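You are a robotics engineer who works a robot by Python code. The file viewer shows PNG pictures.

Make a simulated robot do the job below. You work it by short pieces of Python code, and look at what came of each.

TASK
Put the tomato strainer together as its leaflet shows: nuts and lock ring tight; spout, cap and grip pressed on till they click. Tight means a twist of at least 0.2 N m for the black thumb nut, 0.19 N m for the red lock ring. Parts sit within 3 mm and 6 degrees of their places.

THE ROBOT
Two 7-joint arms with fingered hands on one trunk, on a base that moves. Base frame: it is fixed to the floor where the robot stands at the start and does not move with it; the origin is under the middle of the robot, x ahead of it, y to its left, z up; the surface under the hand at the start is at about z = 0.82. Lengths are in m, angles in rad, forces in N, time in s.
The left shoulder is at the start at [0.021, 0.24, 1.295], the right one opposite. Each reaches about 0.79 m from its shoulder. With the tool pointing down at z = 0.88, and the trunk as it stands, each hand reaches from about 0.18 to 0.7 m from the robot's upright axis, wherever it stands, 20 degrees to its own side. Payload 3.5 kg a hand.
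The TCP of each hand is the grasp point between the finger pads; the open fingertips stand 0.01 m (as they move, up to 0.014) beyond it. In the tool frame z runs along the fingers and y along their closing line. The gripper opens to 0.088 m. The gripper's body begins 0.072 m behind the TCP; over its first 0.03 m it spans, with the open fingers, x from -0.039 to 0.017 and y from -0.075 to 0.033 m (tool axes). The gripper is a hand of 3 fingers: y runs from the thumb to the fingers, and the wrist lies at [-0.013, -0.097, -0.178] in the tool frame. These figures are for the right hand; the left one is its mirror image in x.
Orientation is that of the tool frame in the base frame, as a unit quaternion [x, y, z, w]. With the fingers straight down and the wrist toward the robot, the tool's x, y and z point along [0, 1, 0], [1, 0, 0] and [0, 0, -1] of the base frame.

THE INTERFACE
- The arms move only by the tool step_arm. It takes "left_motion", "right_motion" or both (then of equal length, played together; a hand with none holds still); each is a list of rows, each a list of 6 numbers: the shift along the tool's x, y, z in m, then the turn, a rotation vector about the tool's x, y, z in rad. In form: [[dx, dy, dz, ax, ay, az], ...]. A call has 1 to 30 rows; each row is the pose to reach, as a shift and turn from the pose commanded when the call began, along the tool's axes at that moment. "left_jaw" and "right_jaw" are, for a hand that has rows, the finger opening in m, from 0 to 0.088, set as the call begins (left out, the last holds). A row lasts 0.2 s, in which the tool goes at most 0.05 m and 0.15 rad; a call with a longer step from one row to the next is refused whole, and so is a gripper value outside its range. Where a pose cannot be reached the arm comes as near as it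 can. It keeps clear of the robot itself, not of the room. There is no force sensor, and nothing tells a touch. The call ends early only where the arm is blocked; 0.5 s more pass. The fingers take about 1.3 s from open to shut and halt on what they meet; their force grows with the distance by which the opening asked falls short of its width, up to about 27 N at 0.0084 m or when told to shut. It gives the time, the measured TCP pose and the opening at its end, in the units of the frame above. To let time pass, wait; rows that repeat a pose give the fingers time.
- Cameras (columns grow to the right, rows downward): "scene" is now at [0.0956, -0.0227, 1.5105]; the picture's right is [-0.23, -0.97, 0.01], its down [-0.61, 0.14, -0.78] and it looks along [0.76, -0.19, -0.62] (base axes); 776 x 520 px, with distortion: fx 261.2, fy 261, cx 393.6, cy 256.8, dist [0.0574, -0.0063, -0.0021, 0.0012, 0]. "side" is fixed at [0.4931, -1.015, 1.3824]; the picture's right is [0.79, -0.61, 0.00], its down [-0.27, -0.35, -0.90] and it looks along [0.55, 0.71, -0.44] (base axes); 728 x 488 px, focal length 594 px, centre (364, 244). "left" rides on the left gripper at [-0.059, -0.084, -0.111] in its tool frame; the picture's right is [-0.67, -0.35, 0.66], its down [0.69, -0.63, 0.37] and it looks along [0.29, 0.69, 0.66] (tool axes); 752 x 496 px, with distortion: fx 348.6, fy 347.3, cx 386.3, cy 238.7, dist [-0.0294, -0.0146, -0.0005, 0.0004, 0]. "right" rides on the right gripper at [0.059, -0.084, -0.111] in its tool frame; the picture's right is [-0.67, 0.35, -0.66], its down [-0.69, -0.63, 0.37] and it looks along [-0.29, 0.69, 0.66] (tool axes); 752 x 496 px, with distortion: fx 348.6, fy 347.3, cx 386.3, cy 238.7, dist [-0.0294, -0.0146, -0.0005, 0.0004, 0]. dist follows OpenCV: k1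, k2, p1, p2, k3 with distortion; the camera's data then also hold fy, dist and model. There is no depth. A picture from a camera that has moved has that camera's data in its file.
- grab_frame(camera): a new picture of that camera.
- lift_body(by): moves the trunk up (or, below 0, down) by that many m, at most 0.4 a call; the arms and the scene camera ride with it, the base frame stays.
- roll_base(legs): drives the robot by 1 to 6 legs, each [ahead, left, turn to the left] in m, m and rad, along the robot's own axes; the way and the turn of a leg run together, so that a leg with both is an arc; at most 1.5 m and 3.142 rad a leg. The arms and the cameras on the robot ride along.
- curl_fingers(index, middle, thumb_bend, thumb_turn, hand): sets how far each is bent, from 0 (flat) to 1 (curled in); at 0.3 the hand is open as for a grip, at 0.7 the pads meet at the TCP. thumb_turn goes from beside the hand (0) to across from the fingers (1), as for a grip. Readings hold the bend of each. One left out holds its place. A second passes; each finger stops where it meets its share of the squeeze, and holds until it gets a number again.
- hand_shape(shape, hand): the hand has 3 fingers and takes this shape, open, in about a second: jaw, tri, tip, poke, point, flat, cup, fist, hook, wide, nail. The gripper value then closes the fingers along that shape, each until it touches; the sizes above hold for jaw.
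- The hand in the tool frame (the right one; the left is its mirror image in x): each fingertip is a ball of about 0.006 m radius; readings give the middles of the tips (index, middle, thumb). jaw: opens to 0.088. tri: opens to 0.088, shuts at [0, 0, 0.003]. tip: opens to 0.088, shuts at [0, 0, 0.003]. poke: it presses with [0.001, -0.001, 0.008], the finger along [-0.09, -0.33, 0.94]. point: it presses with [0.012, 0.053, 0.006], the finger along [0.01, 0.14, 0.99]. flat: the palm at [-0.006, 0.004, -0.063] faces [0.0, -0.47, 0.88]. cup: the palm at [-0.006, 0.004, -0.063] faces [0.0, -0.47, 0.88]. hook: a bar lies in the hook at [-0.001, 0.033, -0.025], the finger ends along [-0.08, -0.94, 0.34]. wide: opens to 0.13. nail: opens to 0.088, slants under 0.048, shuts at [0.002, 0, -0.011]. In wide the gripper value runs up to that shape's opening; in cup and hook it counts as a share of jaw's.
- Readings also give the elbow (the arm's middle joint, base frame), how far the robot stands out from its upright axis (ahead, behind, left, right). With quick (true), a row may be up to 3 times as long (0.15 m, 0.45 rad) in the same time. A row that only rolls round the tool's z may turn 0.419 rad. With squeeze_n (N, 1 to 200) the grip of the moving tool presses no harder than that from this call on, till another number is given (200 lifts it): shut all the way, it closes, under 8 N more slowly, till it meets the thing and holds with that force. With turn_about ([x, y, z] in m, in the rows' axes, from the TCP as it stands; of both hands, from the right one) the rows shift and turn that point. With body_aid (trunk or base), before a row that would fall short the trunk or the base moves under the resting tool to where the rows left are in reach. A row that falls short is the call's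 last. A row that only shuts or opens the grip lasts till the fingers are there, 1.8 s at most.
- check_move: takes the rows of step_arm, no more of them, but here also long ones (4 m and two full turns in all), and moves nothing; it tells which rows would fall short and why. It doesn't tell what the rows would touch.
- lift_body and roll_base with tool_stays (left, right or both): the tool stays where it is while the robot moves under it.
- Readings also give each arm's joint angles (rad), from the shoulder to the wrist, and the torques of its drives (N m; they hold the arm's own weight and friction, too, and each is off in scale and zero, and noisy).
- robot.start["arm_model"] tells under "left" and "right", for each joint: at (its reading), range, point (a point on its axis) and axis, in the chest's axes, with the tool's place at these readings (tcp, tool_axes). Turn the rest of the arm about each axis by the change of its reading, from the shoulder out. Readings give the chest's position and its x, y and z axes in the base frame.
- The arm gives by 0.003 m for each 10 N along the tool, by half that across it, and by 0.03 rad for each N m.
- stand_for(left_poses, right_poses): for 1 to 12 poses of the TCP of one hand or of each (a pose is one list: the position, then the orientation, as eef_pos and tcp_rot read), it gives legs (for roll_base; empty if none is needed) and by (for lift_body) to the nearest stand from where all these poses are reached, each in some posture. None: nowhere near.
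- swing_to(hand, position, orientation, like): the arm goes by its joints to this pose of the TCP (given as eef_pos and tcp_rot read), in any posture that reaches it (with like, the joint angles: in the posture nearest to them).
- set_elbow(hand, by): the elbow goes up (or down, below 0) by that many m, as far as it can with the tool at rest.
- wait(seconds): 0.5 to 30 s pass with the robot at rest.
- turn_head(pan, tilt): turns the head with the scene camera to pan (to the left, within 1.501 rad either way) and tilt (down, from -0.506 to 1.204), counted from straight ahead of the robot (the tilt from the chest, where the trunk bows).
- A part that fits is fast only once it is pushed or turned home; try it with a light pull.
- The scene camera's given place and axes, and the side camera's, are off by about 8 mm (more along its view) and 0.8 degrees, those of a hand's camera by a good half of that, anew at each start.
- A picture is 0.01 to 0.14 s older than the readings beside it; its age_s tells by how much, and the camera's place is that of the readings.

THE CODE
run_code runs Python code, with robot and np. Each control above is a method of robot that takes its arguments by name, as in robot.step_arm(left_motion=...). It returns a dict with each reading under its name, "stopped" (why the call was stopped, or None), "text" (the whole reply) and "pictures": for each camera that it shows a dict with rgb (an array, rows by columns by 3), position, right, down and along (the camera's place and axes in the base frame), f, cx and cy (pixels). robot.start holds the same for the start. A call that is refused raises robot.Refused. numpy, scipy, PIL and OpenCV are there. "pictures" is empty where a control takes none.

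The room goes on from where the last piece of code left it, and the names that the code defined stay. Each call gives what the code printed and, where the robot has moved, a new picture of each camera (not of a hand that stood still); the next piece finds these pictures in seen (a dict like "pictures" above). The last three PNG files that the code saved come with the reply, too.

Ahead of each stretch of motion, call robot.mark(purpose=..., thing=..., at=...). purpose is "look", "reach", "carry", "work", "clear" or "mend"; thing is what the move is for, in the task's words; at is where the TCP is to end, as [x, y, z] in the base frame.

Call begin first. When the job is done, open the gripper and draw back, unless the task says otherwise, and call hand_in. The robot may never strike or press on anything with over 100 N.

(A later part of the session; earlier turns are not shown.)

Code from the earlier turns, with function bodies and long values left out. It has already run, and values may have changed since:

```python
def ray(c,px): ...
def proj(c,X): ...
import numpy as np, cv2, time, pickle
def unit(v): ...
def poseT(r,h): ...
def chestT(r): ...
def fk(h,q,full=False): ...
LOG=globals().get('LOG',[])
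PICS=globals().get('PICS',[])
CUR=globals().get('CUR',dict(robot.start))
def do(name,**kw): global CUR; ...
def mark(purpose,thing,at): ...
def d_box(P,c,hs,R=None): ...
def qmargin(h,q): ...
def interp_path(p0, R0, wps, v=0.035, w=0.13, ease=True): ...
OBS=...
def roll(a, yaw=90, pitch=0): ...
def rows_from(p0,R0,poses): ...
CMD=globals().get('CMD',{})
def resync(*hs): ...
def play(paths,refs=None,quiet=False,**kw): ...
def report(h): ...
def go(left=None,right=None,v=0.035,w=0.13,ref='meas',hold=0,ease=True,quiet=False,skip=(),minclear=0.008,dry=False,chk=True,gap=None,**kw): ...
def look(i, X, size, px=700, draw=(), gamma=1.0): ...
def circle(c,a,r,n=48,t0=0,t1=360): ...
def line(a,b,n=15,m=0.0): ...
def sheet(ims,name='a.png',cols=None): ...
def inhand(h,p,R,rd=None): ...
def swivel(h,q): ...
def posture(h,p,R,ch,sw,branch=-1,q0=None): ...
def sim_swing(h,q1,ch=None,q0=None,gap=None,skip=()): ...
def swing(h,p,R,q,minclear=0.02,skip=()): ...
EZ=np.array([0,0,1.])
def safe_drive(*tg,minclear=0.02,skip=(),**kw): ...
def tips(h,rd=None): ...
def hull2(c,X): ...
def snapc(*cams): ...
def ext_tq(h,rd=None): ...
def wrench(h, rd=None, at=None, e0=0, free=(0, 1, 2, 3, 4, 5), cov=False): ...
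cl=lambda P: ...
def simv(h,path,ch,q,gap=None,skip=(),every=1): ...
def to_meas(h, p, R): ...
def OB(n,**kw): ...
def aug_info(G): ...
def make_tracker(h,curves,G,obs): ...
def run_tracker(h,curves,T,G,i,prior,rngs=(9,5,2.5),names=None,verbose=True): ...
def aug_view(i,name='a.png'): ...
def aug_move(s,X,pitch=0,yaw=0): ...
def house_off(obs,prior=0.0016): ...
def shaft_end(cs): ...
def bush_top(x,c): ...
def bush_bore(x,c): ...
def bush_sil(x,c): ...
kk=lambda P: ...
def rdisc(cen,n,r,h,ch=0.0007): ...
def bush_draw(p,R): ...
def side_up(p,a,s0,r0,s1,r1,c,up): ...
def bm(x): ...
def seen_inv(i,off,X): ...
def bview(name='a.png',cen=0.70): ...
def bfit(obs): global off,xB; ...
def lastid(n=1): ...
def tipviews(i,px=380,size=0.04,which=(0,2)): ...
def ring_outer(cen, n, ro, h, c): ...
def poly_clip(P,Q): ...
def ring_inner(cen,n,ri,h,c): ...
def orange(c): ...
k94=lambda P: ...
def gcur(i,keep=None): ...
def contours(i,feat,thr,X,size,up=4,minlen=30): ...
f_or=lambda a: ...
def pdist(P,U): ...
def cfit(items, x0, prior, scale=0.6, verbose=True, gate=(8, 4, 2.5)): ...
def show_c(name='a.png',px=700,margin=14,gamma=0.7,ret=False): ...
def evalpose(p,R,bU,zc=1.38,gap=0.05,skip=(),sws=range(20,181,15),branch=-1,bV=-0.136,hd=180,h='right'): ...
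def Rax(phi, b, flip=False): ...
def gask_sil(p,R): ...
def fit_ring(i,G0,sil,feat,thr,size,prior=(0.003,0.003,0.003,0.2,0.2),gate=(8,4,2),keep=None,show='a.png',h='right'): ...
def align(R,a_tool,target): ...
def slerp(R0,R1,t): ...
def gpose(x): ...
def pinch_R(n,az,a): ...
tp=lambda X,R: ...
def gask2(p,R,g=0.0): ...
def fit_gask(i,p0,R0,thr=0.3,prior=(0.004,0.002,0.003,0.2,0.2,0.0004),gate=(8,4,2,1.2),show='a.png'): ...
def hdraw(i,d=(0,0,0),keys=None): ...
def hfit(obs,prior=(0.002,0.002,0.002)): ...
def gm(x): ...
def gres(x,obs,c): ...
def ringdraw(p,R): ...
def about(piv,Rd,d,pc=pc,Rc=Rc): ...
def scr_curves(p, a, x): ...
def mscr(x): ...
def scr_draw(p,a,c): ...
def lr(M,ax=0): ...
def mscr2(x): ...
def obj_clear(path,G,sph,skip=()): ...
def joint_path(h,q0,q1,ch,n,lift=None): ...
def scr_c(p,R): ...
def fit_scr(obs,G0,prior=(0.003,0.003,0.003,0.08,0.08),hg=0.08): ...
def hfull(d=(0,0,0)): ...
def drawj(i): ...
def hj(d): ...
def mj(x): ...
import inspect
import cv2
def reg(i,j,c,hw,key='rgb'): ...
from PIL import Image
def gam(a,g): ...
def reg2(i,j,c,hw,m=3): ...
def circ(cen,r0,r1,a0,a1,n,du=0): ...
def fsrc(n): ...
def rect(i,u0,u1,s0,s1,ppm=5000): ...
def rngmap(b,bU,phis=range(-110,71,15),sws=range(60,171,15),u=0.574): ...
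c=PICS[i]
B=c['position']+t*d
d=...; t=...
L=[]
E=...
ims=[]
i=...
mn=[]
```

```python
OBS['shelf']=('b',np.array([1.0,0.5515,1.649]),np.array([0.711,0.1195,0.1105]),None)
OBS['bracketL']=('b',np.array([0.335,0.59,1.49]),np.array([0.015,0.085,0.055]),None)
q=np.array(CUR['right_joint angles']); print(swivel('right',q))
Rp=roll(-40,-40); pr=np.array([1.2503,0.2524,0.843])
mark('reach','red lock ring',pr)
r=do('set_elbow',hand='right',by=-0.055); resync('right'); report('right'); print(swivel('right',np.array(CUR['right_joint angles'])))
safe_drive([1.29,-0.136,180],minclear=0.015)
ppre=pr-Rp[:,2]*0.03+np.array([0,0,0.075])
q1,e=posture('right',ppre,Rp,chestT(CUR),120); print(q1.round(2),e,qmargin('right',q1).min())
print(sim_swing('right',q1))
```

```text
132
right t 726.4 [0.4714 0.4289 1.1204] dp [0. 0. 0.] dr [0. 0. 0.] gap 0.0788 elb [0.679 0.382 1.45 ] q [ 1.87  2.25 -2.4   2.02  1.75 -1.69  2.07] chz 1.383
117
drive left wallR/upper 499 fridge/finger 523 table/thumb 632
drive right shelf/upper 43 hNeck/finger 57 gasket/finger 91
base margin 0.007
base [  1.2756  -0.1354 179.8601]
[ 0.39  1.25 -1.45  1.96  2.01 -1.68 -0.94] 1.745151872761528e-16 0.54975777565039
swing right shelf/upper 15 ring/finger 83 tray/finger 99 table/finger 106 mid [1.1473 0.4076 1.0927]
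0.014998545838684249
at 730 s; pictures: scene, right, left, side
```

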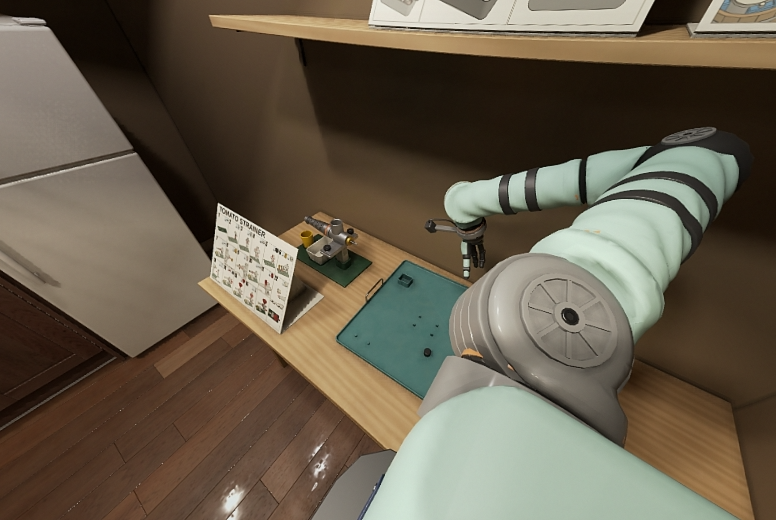

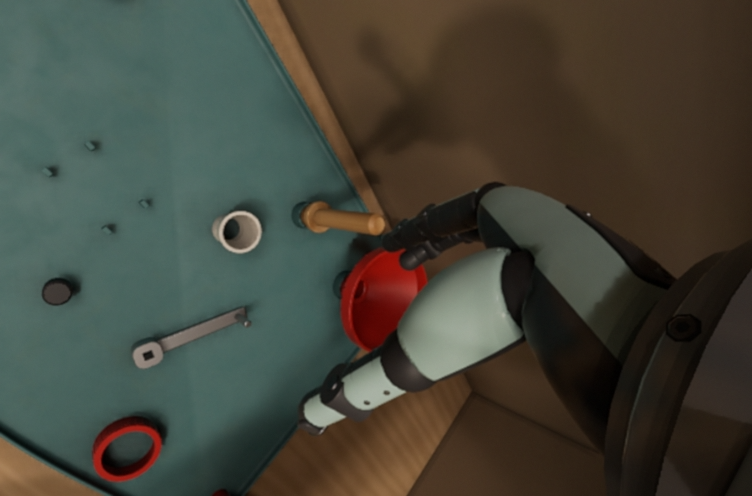

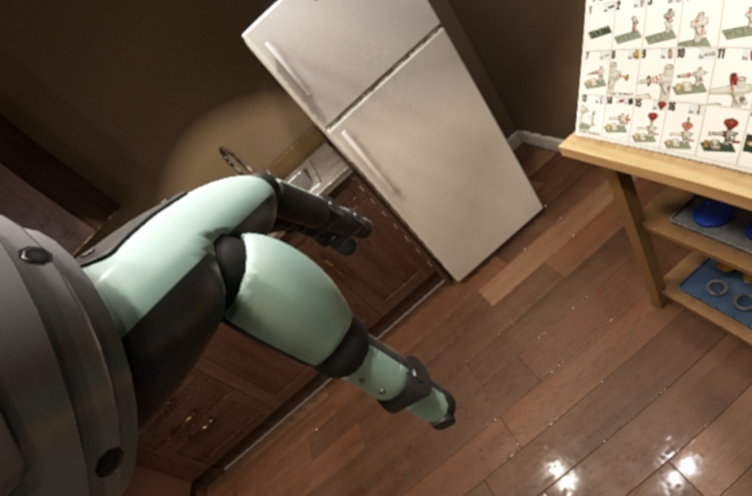

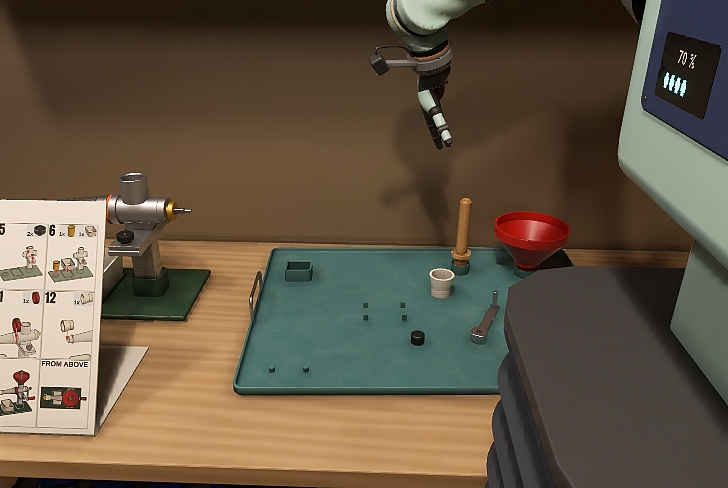

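```python
snapc('right','side')
for sw in (60,75,90,105):
    q1,e=posture('right',ppre,Rp,chestT(CUR),sw); m=qmargin('right',q1); print(sw,q1.round(2),round(e,4),m.argmin()+1,m.min().round(2)); sim_swing('right',q1)
    q2=simv('right',interp_path(ppre,Rp,[(pr,Rp)]),chestT(CUR),q1,gap=0.078,skip=('ring','tray','table'),every=10)
```

```text
pics [('right', 318), ('side', 319)]
60 [-0.29  0.86 -0.46  1.94  2.33 -2.84 -0.36] 0.0 6 0.02
swing right shelf/upper 14 ring/finger 83 tray/finger 99 table/finger 106 mid [1.102  0.3874 1.108 ]
0 [1.24  0.24  0.925] e 0.000 [-0.3   0.81 -0.44  1.88  2.26 -2.84 -0.42] m j6 0.02 sw 72 grip/finger 113 cap/thumb 136
3 [1.25  0.252 0.843] e 0.000 [-0.34  0.42 -0.16  1.53  1.69 -2.84 -0.88] m j6 0.02 sw 51 grip/finger 93 cap/wrist 104
75 [-0.28  0.88 -0.48  1.94  2.29 -2.78 -0.41] 0.0 6 0.08
swing right shelf/upper 13 ring/finger 83 tray/finger 99 table/finger 106 mid [1.1025 0.3893 1.1067]
0 [1.24  0.24  0.925] e 0.000 [-0.29  0.82 -0.46  1.88  2.23 -2.79 -0.46] m j6 0.07 sw 72 grip/finger 113 cap/thumb 136
3 [1.25  0.252 0.843] e 0.000 [-0.34  0.42 -0.16  1.53  1.69 -2.84 -0.88] m j6 0.02 sw 51 grip/finger 93 cap/wrist 104
90 [-0.14  1.05 -0.73  1.95  2.1  -2.32 -0.68] 0.0 6 0.54
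swing right shelf/upper 13 ring/finger 83 tray/finger 99 table/finger 106 mid [1.118  0.4048 1.1024]
0 [1.24  0.24  0.925] e 0.000 [-0.15  1.01 -0.72  1.89  2.05 -2.32 -0.72] m j6 0.54 sw 90 grip/finger 113 cap/thumb 136
3 [1.25  0.252 0.843] e 0.000 [-0.19  0.78 -0.64  1.54  1.76 -2.25 -1.01] m j6 0.61 sw 81 grip/finger 93 cap/wrist 104
105 [ 0.08  1.19 -1.05  1.96  2.03 -1.98 -0.82] 0.0 4 0.56
swing right shelf/upper 14 ring/finger 83 tray/finger 99 table/finger 106 mid [1.1349 0.4112 1.0997]
0 [1.24  0.24  0.925] e 0.000 [ 0.07  1.15 -1.05  1.9   2.   -1.97 -0.86] m j4 0.62 sw 105 grip/finger 113 cap/thumb 136
3 [1.25  0.252 0.843] e 0.000 [ 0.02  0.95 -1.03  1.55  1.82 -1.9  -1.08] m j6 0.96 sw 102 grip/finger 93 cap/wrist 104
at 730 s; pictures: none, as the robot has not moved
```

```python
p0,R0=CMD['right']
for mid in ([(np.array([1.15,0.33,1.04]),roll(0,35,0))],[]):
    path=interp_path(p0,R0,mid+[(ppre,Rp),(pr,Rp)],v=0.035,w=0.14)
    q2=simv('right',path,chestT(CUR),np.array(CUR['right_joint angles']),gap=0.078,skip=('ring','tray','table'),every=3)
    print(robot.check_move(right_motion=rows_from(p0,R0,path))['text'][:400])
```

```text
0 [1.124 0.426 1.116] e 0.000 [ 1.85  2.23 -2.41  2.04  1.74 -1.68  2.17] m j3 0.15 sw 117 shelf/upper 40 pusher/finger 143
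3 [1.134 0.389 1.087] e 0.000 [ 1.75  2.09 -2.49  2.19  1.66 -1.64  2.83] m j3 0.07 sw 126 shelf/upper 26 pusher/finger 144
6 [1.144 0.352 1.057] e 0.062 [ 1.64  1.86 -2.55  2.26  1.65 -1.54  2.98] m j3 0.02 sw 138 shelf/upper 19 pusher/finger 166
9 [1.16  0.32  1.029] e 0.135 [ 1.55  1.59 -2.55  2.29  1.67 -1.43  2.98] m j3 0.02 sw 144 shelf/upper 34 pin/finger 179
12 [1.184 0.294 1.001] e 0.266 [ 1.56  1.17 -2.55  2.32  1.71 -1.23  2.98] m j3 0.02 sw 147 shelf/upper 91 cap/finger 175
15 [1.209 0.268 0.974] e 0.410 [ 1.6   0.75 -2.55  2.37  1.68 -0.84  2.98] m j3 0.02 sw 150 shelf/upper 188 cap/finger 225
18 [1.233 0.242 0.946] e 0.430 [ 1.67  0.48 -2.55  2.47  2.84  0.08  2.98] m j3 0.02 sw 150 shelf/upper 261 grip/finger 307
21 [1.248 0.25  0.86 ] e 0.439 [ 1.41  0.43 -2.55  2.18  2.84  0.09  2.98] m j3 0.02 sw 147 cap/cam 271 grip/finger 278
22 [1.25  0.252 0.843] e 0.441 [ 1.36  0.42 -2.55  2.12  2.84  0.07  2.98] m j3 0.02 sw 144 cap/cam 261 grip/finger 274
right hand would fall short: row 6, 7, 8, 9, 10, 11, 12, 13, 14, 15, 16, 17, 18, 19, 20, 21, 22, 23 (row 6: joint 2, 7 at its end (1 is at the shoulder); short by 0.007 m and 0.052 rad; another posture of the arm reaches the last pose; with body_aid the robot looks for a place from which the rows are in reach)
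right fingertips at the last pose, as now bent (base frame): [[1.139, -0.646, 0.843], [1
0 [1.125 0.428 1.116] e 0.000 [ 1.85  2.23 -2.41  2.04  1.73 -1.69  2.17] m j3 0.15 sw 117 shelf/upper 40 pusher/finger 142
3 [1.143 0.397 1.088] e 0.000 [ 1.73  2.09 -2.49  2.19  1.65 -1.69  2.85] m j3 0.07 sw 126 shelf/upper 25 pusher/finger 138
6 [1.161 0.366 1.059] e 0.063 [ 1.61  1.84 -2.55  2.25  1.67 -1.63  2.98] m j3 0.02 sw 138 shelf/upper 20 pusher/finger 154
9 [1.18  0.335 1.031] e 0.147 [ 1.54  1.53 -2.55  2.26  1.74 -1.51  2.98] m j3 0.02 sw 147 shelf/upper 40 pin/finger 181
12 [1.198 0.305 1.003] e 0.322 [ 1.6   1.   -2.55  2.35  1.73 -1.18  2.98] m j3 0.02 sw 147 shelf/upper 123 cap/finger 188
15 [1.216 0.274 0.974] e 0.473 [ 1.66  0.6  -2.55  2.45  1.56 -0.68  2.98] m j3 0.02 sw 150 shelf/upper 229 grip/finger 253
18 [1.235 0.243 0.946] e 0.431 [ 1.66  0.48 -2.55  2.47  2.84  0.07  2.98] m j3 0.02 sw 150 shelf/upper 262 grip/finger 306
21 [1.248 0.25  0.86 ] e 0.439 [ 1.41  0.43 -2.55  2.18  2.84  0.09  2.98] m j3 0.02 sw 147 cap/cam 271 grip/finger 278
22 [1.25  0.252 0.843] e 0.441 [ 1.36  0.42 -2.55  2.12  2.84  0.07  2.98] m j3 0.02 sw 144 cap/cam 261 grip/finger 274
right hand would fall short: row 6, 7, 8, 9, 10, 11, 12, 13, 14, 15, 16, 17, 18, 19, 20, 21, 22, 23 (row 6: joint 2, 7 at its end (1 is at the shoulder); short by 0.009 m and 0.07 rad; another posture of the arm reaches the last pose; with body_aid the robot looks for a place from which the rows are in reach)
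right fingertips at the last pose, as now bent (base frame): [[1.139, -0.646, 0.843], [1.
at 730 s; pictures: scene, side
```

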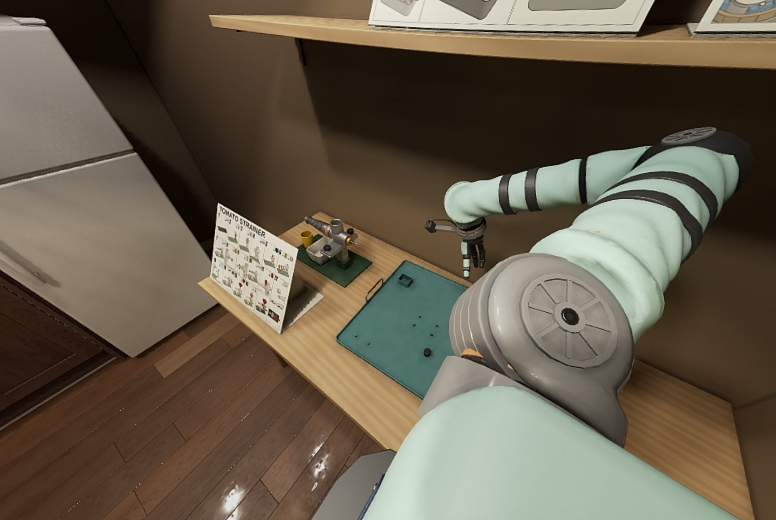

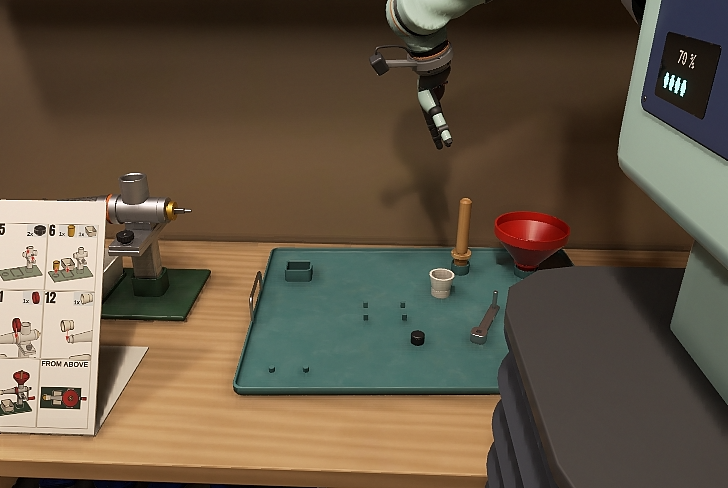

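```python
wps=[(np.array([1.10,0.39,1.04]),roll(15,135,-12)),(np.array([1.13,0.32,0.98]),roll(0,200,0)),(np.array([1.19,0.26,0.945]),roll(-22,265,0)),(ppre,Rp)]
path=interp_path(p0,R0,wps+[(pr,Rp)],v=0.035,w=0.145)
q2=simv('right',path,chestT(CUR),np.array(CUR['right_joint angles']),gap=0.078,skip=('ring','tray','table'),every=3)
print(len(path),robot.check_move(right_motion=rows_from(p0,R0,path[::-1][::2][::-1]))['text'][:300])
fsrc('rows_from')
```

```text
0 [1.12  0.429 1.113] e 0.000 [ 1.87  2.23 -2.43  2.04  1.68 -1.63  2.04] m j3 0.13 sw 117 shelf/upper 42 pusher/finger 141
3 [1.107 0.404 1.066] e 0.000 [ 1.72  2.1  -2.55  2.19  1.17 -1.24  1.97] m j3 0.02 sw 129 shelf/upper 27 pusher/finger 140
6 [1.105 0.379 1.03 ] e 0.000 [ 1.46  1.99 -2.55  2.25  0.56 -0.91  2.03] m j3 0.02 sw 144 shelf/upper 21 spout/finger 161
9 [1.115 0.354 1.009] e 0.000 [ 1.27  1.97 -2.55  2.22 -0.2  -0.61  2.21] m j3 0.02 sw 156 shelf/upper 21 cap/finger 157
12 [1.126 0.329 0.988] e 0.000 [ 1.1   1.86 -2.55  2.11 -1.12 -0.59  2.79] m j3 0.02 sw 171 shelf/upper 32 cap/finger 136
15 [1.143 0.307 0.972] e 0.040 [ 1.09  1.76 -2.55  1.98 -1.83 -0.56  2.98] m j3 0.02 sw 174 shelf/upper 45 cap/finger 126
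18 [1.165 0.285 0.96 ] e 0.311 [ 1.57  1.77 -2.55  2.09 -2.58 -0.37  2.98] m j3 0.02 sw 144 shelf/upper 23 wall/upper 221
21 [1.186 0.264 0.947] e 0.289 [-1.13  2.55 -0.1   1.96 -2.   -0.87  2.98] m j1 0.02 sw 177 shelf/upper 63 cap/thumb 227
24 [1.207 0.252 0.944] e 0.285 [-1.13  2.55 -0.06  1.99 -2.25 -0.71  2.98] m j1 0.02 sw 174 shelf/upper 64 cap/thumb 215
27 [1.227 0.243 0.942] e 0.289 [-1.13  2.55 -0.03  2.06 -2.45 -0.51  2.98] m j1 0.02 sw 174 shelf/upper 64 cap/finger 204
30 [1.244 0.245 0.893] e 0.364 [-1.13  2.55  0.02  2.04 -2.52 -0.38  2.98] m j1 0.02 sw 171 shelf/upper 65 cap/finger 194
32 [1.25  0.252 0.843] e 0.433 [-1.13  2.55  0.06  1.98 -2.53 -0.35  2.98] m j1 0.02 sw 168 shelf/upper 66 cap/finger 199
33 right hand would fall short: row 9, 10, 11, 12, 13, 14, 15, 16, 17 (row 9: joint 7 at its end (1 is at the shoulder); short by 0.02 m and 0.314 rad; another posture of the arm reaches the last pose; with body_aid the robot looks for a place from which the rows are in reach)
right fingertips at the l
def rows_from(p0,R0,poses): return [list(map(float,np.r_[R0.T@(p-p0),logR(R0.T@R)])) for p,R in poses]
at 730 s; pictures: scene, side
```

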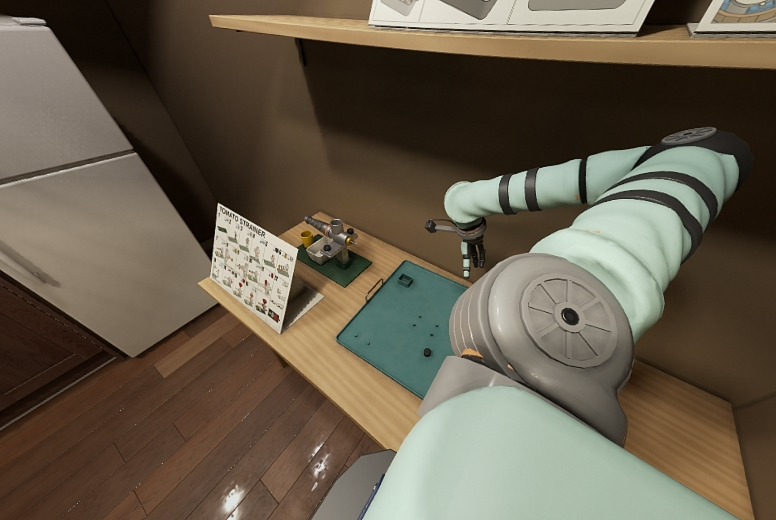

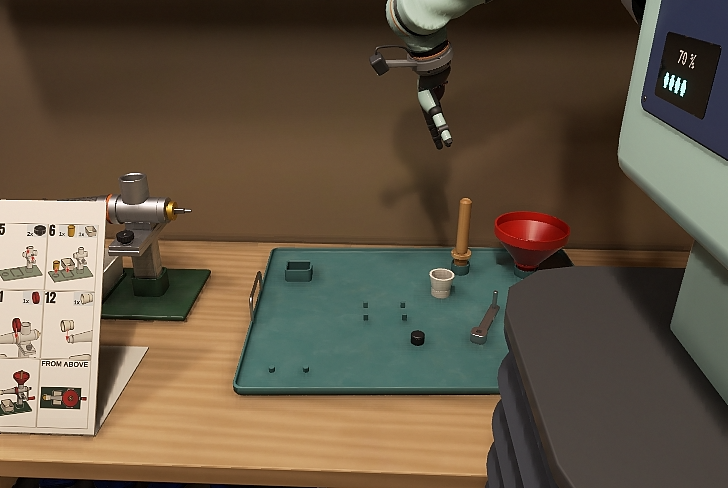

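```python
c_,C_=chestT(CUR); pts_=fk('right',np.array(CUR['right_joint angles']),True)[2]; W=np.array([c_+C_@x for x in pts_]); print(W.round(3))
print('upper',np.linalg.norm(W[3]-W[1]),'to edge',np.linalg.norm(W[1][1:]-[0.432,1.539]))
snapc('scene'); i=lastid(1); cc=PICS[i]
cs=[cl(circle(W[3],unit(W[3]-cc['position']),r_,60)) for r_ in (0.05,0.06,0.07)]
sheet([look(i,W[3],0.3,700,draw=cs),look(317,np.array([0.645,0.378,1.499]),0.3,700,draw=[cl(circle(np.array([0.645,0.378,1.499]),unit(np.array([0.645,0.378,1.499])-PICS[317]['position']),r_,60)) for r_ in (0.05,0.06,0.07)])],'a.png',cols=2)
```

```text
[[1.266 0.037 1.383]
 [1.247 0.096 1.407]
 [1.279 0.18  1.423]
 [1.33  0.385 1.447]
 [1.247 0.41  1.405]
 [1.075 0.401 1.316]
 [1.09  0.418 1.266]]
upper 0.3025573206302174 to edge 0.36040483109358223
pics [('scene', 320)]
at 730 s; pictures: a.png
```

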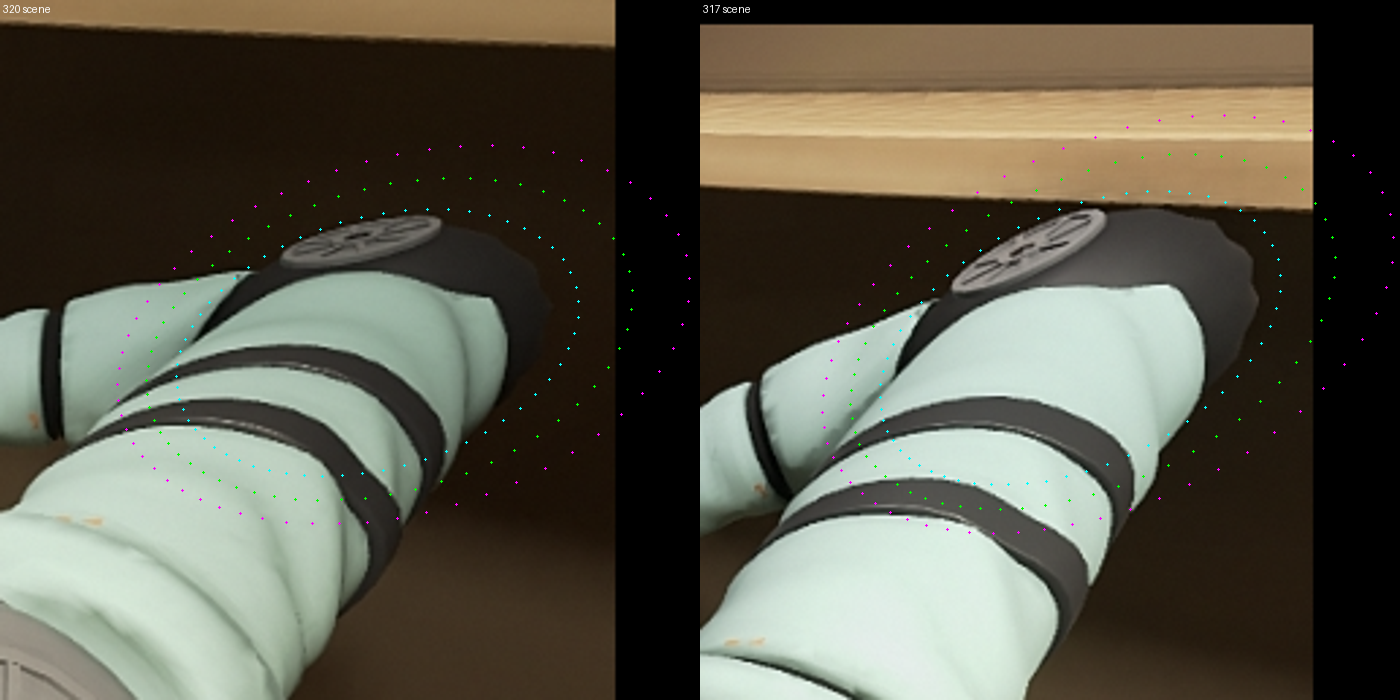

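```python
q1,e=posture('right',ppre,Rp,chestT(CUR),112)
swing('right',ppre,Rp,q1,minclear=0.012)
snapc('right'); i=lastid(1)
rc=np.array([1.2503,0.2524,0.8456])
sheet([look(i,rc,0.12,800,gamma=0.7,draw=[cl(circle(rc,EZ,0.031,60)),cl(circle(rc,EZ,0.024,60)),cl(circle(rc-[0,0,0.019],EZ,0.032,60))]),look(318,rc,0.12,800,gamma=0.7,draw=[cl(circle(rc,EZ,0.031,60)),cl(circle(rc,EZ,0.024,60))])],'a.png',cols=2)
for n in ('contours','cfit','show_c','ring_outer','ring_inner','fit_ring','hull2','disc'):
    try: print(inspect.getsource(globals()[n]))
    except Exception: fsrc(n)
```

```text
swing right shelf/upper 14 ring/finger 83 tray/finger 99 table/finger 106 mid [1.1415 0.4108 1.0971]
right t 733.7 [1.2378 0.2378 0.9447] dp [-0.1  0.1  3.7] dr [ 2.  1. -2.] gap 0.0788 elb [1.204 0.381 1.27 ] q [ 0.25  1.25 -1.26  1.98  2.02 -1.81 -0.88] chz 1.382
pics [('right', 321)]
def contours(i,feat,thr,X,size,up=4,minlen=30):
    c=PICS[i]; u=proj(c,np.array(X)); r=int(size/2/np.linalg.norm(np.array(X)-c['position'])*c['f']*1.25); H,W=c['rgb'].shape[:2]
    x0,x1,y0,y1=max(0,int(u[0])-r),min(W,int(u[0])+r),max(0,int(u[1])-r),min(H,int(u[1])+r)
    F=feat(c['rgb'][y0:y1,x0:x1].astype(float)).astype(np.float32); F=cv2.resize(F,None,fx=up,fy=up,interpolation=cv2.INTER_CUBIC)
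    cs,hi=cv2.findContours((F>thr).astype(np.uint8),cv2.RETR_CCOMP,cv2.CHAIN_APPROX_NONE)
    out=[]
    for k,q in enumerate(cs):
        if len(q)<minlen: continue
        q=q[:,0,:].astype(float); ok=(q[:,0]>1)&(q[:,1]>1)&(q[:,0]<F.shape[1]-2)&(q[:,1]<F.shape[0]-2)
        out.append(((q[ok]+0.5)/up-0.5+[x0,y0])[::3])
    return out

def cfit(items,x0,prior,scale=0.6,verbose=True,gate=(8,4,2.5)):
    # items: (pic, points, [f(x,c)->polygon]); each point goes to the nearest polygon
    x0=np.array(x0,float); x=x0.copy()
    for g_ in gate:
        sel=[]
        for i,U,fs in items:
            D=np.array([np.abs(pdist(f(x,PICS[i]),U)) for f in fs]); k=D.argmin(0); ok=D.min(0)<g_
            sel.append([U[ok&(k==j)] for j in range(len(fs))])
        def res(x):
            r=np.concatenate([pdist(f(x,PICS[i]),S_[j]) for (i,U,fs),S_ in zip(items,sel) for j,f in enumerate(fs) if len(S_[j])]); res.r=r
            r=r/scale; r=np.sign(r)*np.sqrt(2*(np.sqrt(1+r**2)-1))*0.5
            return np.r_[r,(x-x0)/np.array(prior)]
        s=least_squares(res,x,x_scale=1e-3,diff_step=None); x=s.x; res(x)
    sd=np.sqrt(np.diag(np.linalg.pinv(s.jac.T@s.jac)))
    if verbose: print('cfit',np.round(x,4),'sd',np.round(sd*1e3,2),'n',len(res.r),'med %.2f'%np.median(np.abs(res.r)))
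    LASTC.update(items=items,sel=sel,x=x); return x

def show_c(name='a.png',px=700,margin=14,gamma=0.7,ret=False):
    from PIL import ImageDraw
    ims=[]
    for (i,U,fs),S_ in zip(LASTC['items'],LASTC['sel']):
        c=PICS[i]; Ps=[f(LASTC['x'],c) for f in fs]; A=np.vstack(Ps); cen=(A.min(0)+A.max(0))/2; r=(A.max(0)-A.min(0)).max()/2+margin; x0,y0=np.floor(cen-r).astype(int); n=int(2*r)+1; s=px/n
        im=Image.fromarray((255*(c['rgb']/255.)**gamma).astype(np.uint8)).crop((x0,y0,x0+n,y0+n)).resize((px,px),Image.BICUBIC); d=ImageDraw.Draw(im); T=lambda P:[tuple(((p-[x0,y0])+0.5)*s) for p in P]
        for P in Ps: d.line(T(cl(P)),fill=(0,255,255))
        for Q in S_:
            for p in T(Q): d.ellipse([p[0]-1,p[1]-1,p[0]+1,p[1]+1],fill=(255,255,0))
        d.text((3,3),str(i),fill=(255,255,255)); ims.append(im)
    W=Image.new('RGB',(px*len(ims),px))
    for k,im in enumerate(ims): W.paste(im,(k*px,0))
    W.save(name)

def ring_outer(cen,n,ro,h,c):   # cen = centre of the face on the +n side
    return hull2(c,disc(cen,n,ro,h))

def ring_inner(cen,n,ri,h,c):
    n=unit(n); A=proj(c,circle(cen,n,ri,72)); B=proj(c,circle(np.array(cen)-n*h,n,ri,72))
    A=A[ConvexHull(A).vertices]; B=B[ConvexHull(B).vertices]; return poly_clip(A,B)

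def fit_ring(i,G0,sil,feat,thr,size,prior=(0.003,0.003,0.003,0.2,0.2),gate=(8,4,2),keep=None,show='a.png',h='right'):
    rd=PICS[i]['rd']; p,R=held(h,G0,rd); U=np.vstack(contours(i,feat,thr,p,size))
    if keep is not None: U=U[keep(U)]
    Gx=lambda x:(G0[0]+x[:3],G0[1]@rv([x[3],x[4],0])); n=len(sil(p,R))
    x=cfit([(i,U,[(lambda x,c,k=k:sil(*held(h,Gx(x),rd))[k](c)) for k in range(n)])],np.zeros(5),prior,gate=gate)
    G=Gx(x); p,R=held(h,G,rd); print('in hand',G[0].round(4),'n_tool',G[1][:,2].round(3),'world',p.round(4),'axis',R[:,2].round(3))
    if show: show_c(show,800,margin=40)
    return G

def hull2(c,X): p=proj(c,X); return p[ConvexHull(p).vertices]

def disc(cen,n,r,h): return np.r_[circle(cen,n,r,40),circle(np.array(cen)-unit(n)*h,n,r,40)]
at 734 s; pictures: scene, right, side, a.png
```

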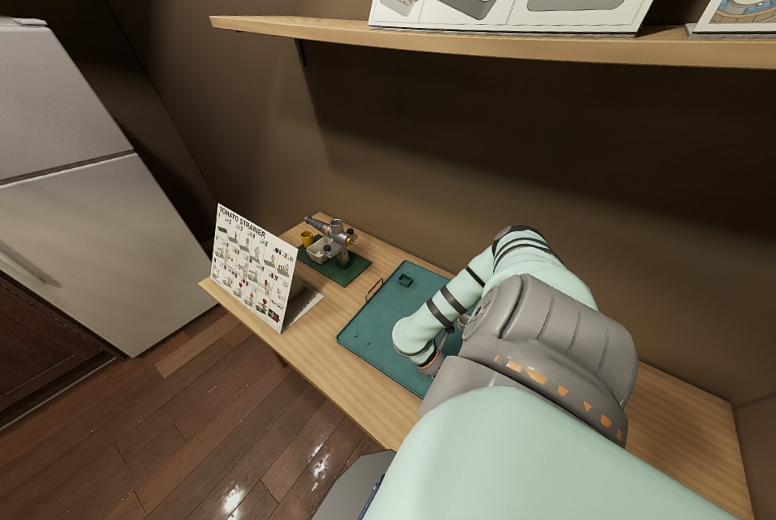

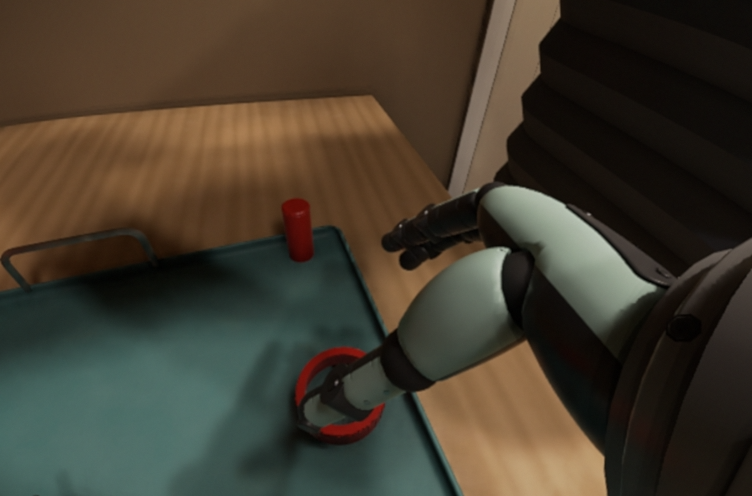

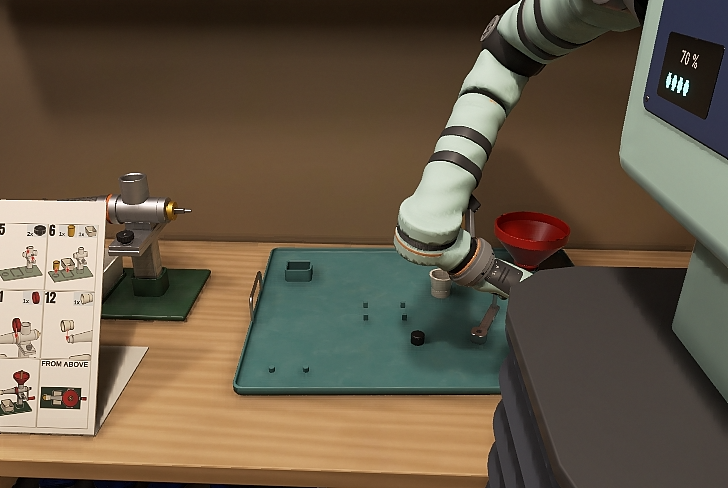

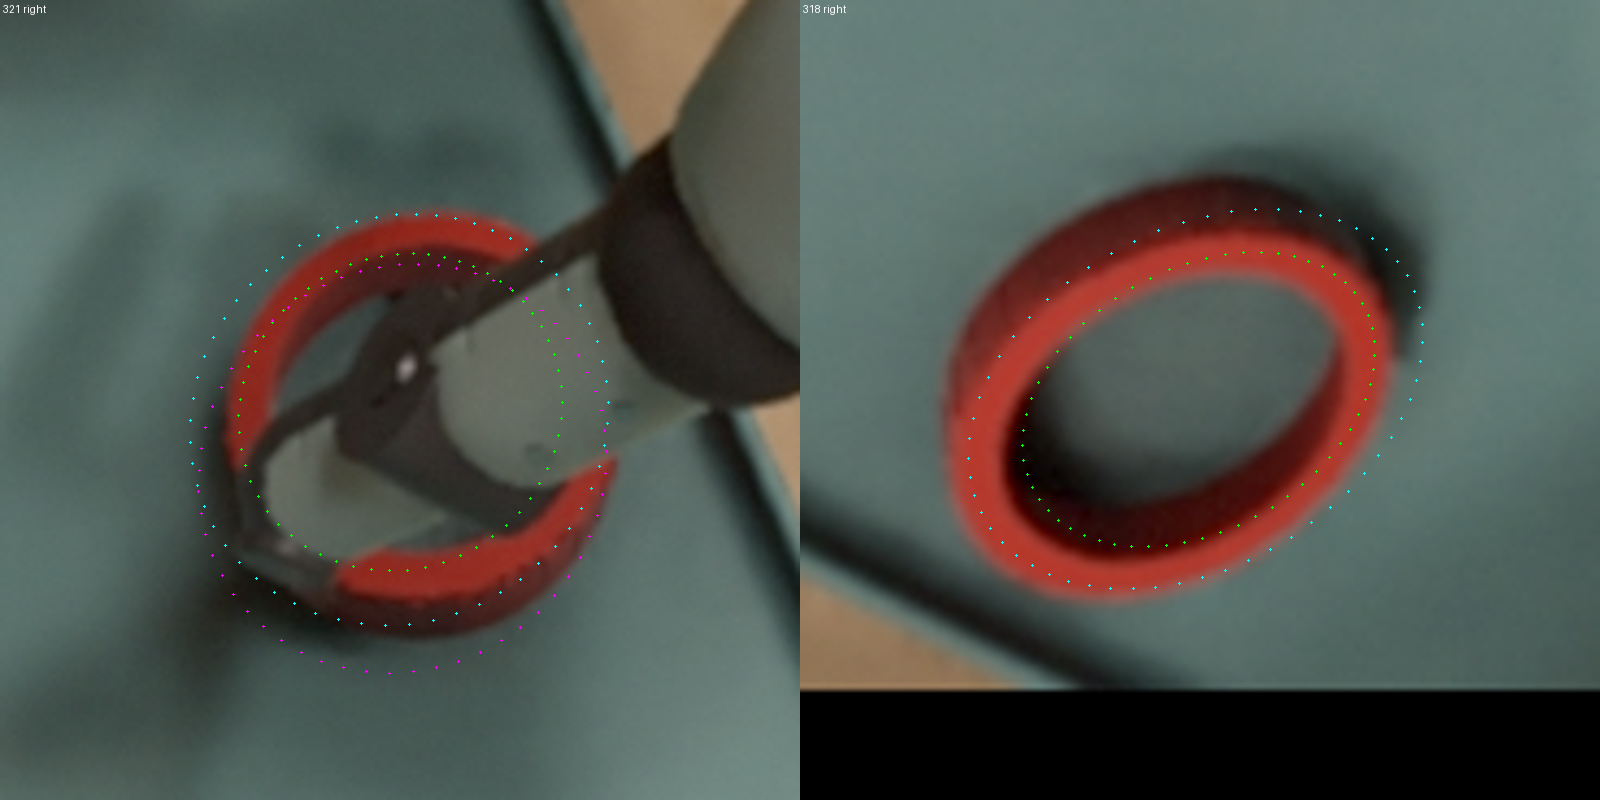

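```python
f_red=lambda a:(a[...,0]-a[...,1])/(a[...,0]+a[...,1]+12)
zt=0.8262
def ringf(k):
    return [lambda x,c:ring_outer(np.array([x[0]+k*x[5],x[1]+k*x[6],zt+x[7]+x[4]]),EZ,x[2],x[4],c),lambda x,c:poly_clip(hull2(c,circle(np.array([x[0]+k*x[5],x[1]+k*x[6],zt+x[7]+x[4]]),EZ,x[3],72)),hull2(c,circle(np.array([x[0]+k*x[5],x[1]+k*x[6],zt+x[7]]),EZ,x[8],72)))]
U1=np.vstack(contours(321,f_red,0.12,rc,0.1)); U2=np.vstack(contours(318,f_red,0.12,rc,0.1))
x=cfit([(321,U1,ringf(0)),(318,U2,ringf(1))],[1.2535,0.249,0.030,0.0238,0.019,0,0,0,0.026],[0.005,0.005,0.003,0.003,0.003,0.002,0.002,0.0015,0.002],gate=(6,3,1.5))
show_c('a.png',800)
```

```text
cfit [ 1.2511  0.2484  0.0299  0.023   0.0179 -0.0016 -0.0001  0.0017  0.025 ] sd [0.1  0.07 0.07 0.1  0.25 0.11 0.11 0.22 0.13] n 767 med 0.24
at 734 s; pictures: a.png
```

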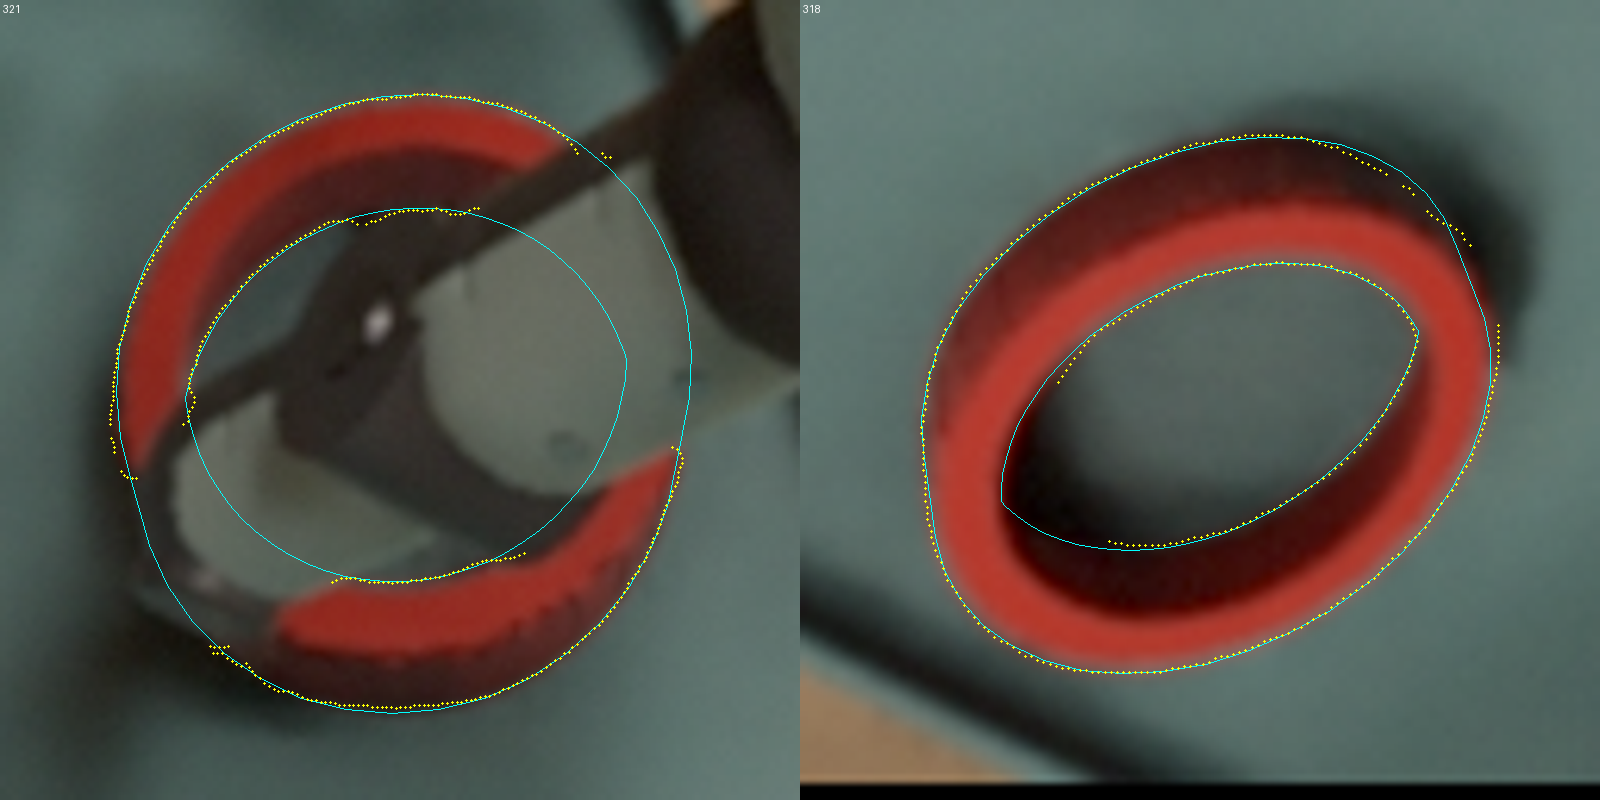

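```python
OBS['ring']=('c',np.array([1.251,0.2485,0.82]),np.array([1.251,0.2485,0.8454]),0.030)
Rp=roll(-35,-40,3); print('y axis',Rp[:,1].round(3))
if Rp[2,1]<0: Rp=roll(-35,-40,-3); print('y axis',Rp[:,1].round(3))
pg=np.array([1.251,0.2485,0.8405])
go(right=[(pg+[0,0,0.035],Rp),(pg+[0,0,0.008],Rp)],ref='meas',v=0.025,skip=('ring','tray','table'))
snapc('right'); i=lastid(1)
U1=np.vstack(contours(i,f_red,0.12,rc,0.12))
def ringg(): return [lambda x,c:ring_outer(x[:3],EZ,0.0302,0.0185,c),lambda x,c:poly_clip(hull2(c,circle(x[:3],EZ,0.0232,72)),hull2(c,circle(x[:3]-[0,0,0.0185],EZ,0.0252,72)))]
x=cfit([(i,U1,ringg())],[1.251,0.2485,0.8455],[0.004,0.004,0.002],gate=(8,4,2))
show_c('a.png',900,margin=30); print(np.array(tips('right')).round(4))
```

```text
y axis [ 0.746 -0.665  0.043]
right n 5 err 0.0000 margin j4 0.58 | q [ 0.12  1.05 -1.2   1.59  1.9  -1.67 -1.23] elb [1.226 0.35  1.212] | grip/finger 94 cap/wrist 108 pin/thumb 120 spout/cam 169
right t 735.2 [1.2503 0.2462 0.8519] dp [-0.7 -2.3  3.4] dr [-5. -8.  0.] gap 0.0788 elb [1.225 0.354 1.218] q [ 0.13  1.06 -1.22  1.61  1.91 -1.67 -1.23] chz 1.382
pics [('right', 322)]
cfit [1.252  0.2479 0.8444] sd [0.13 0.05 0.15] n 454 med 0.68
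[[1.2903 0.2232 0.8542]
 [1.2816 0.2134 0.847 ]
 [1.2179 0.2794 0.8471]]
at 735 s; pictures: scene, right, side, a.png
```

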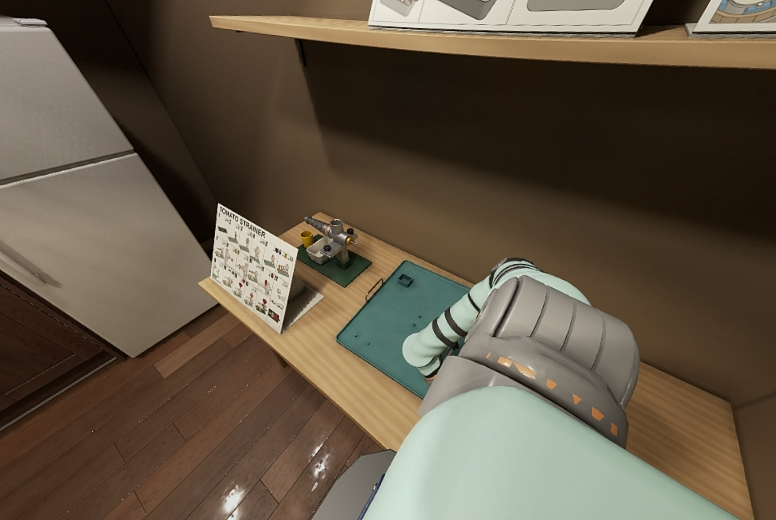

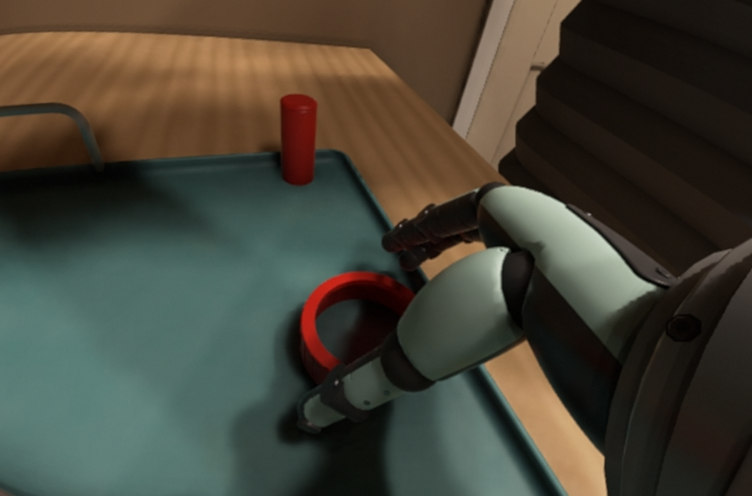

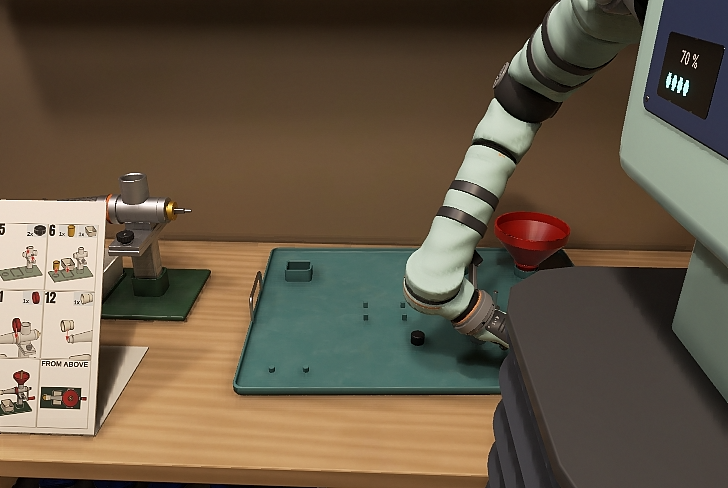

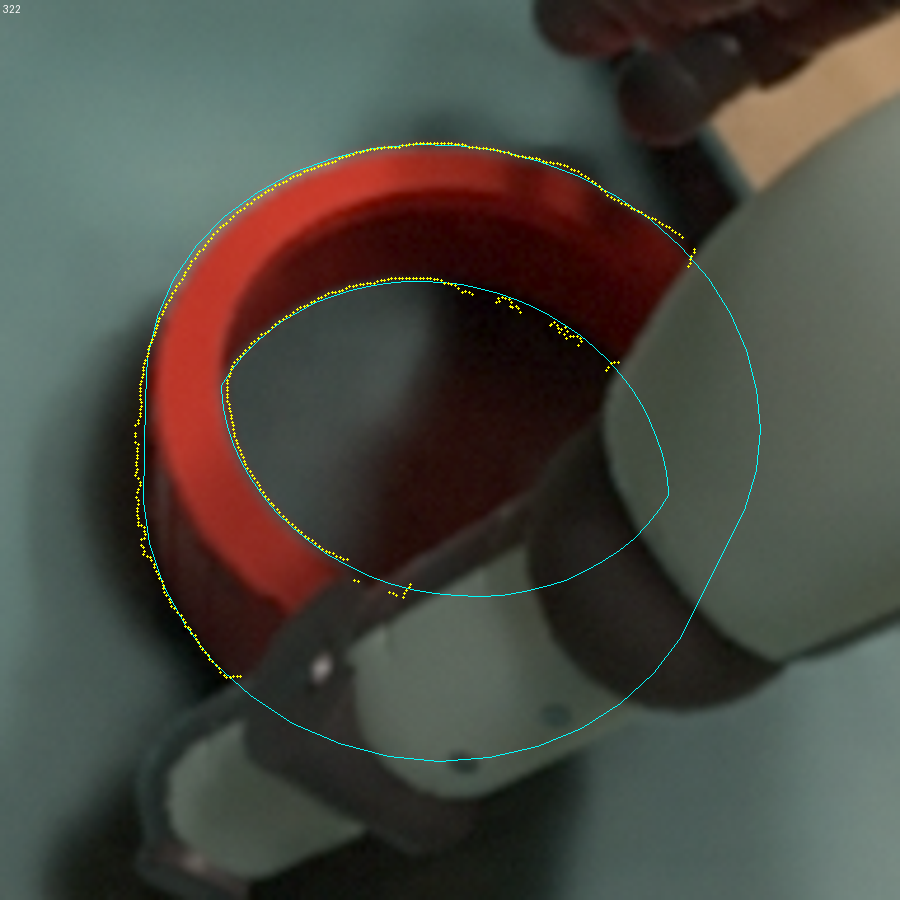

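```python
w0=wrench('right',free=(0,1,2))[:3]
rtop=np.array([1.252,0.248,0.8444]); m0=poseT(CUR,'right')[0]
pc,Rc=to_meas('right',rtop-[0,0,0.005],Rp); c0,_=CMD['right']
play({'right':[(c0+(pc-c0)*t,Rc) for t in (0.45,0.85,1)]},quiet=True)
f=wrench('right',free=(0,1,2))[:3]-w0; print('F',f.round(1),poseT(CUR,'right')[0].round(4),np.array(tips('right')).round(4).tolist())
snapc('right'); i=lastid(1)
U1=np.vstack(contours(i,f_red,0.12,rc,0.12)); x=cfit([(i,U1,ringg())],rtop,[0.004,0.004,0.002],gate=(8,4,2)); show_c('a.png',700,margin=30)
Gr=inhand('right',x,np.eye(3),PICS[i]['rd']); print(Gr[0], x-poseT(PICS[i]['rd'],'right')[0])
```

```text
F [ 0.5 -1.8 -5.9] [1.2484 0.2488 0.8387] [[1.2868, 0.2241, 0.8408], [1.2776, 0.2157, 0.8336], [1.2145, 0.2805, 0.8339]]
pics [('right', 323)]
cfit [1.2515 0.2483 0.8443] sd [0.11 0.05 0.13] n 464 med 0.45
[ 0.0036  0.0014 -0.0059] [ 0.0006 -0.001   0.007 ]
at 737 s; pictures: scene, right, side, a.png
```

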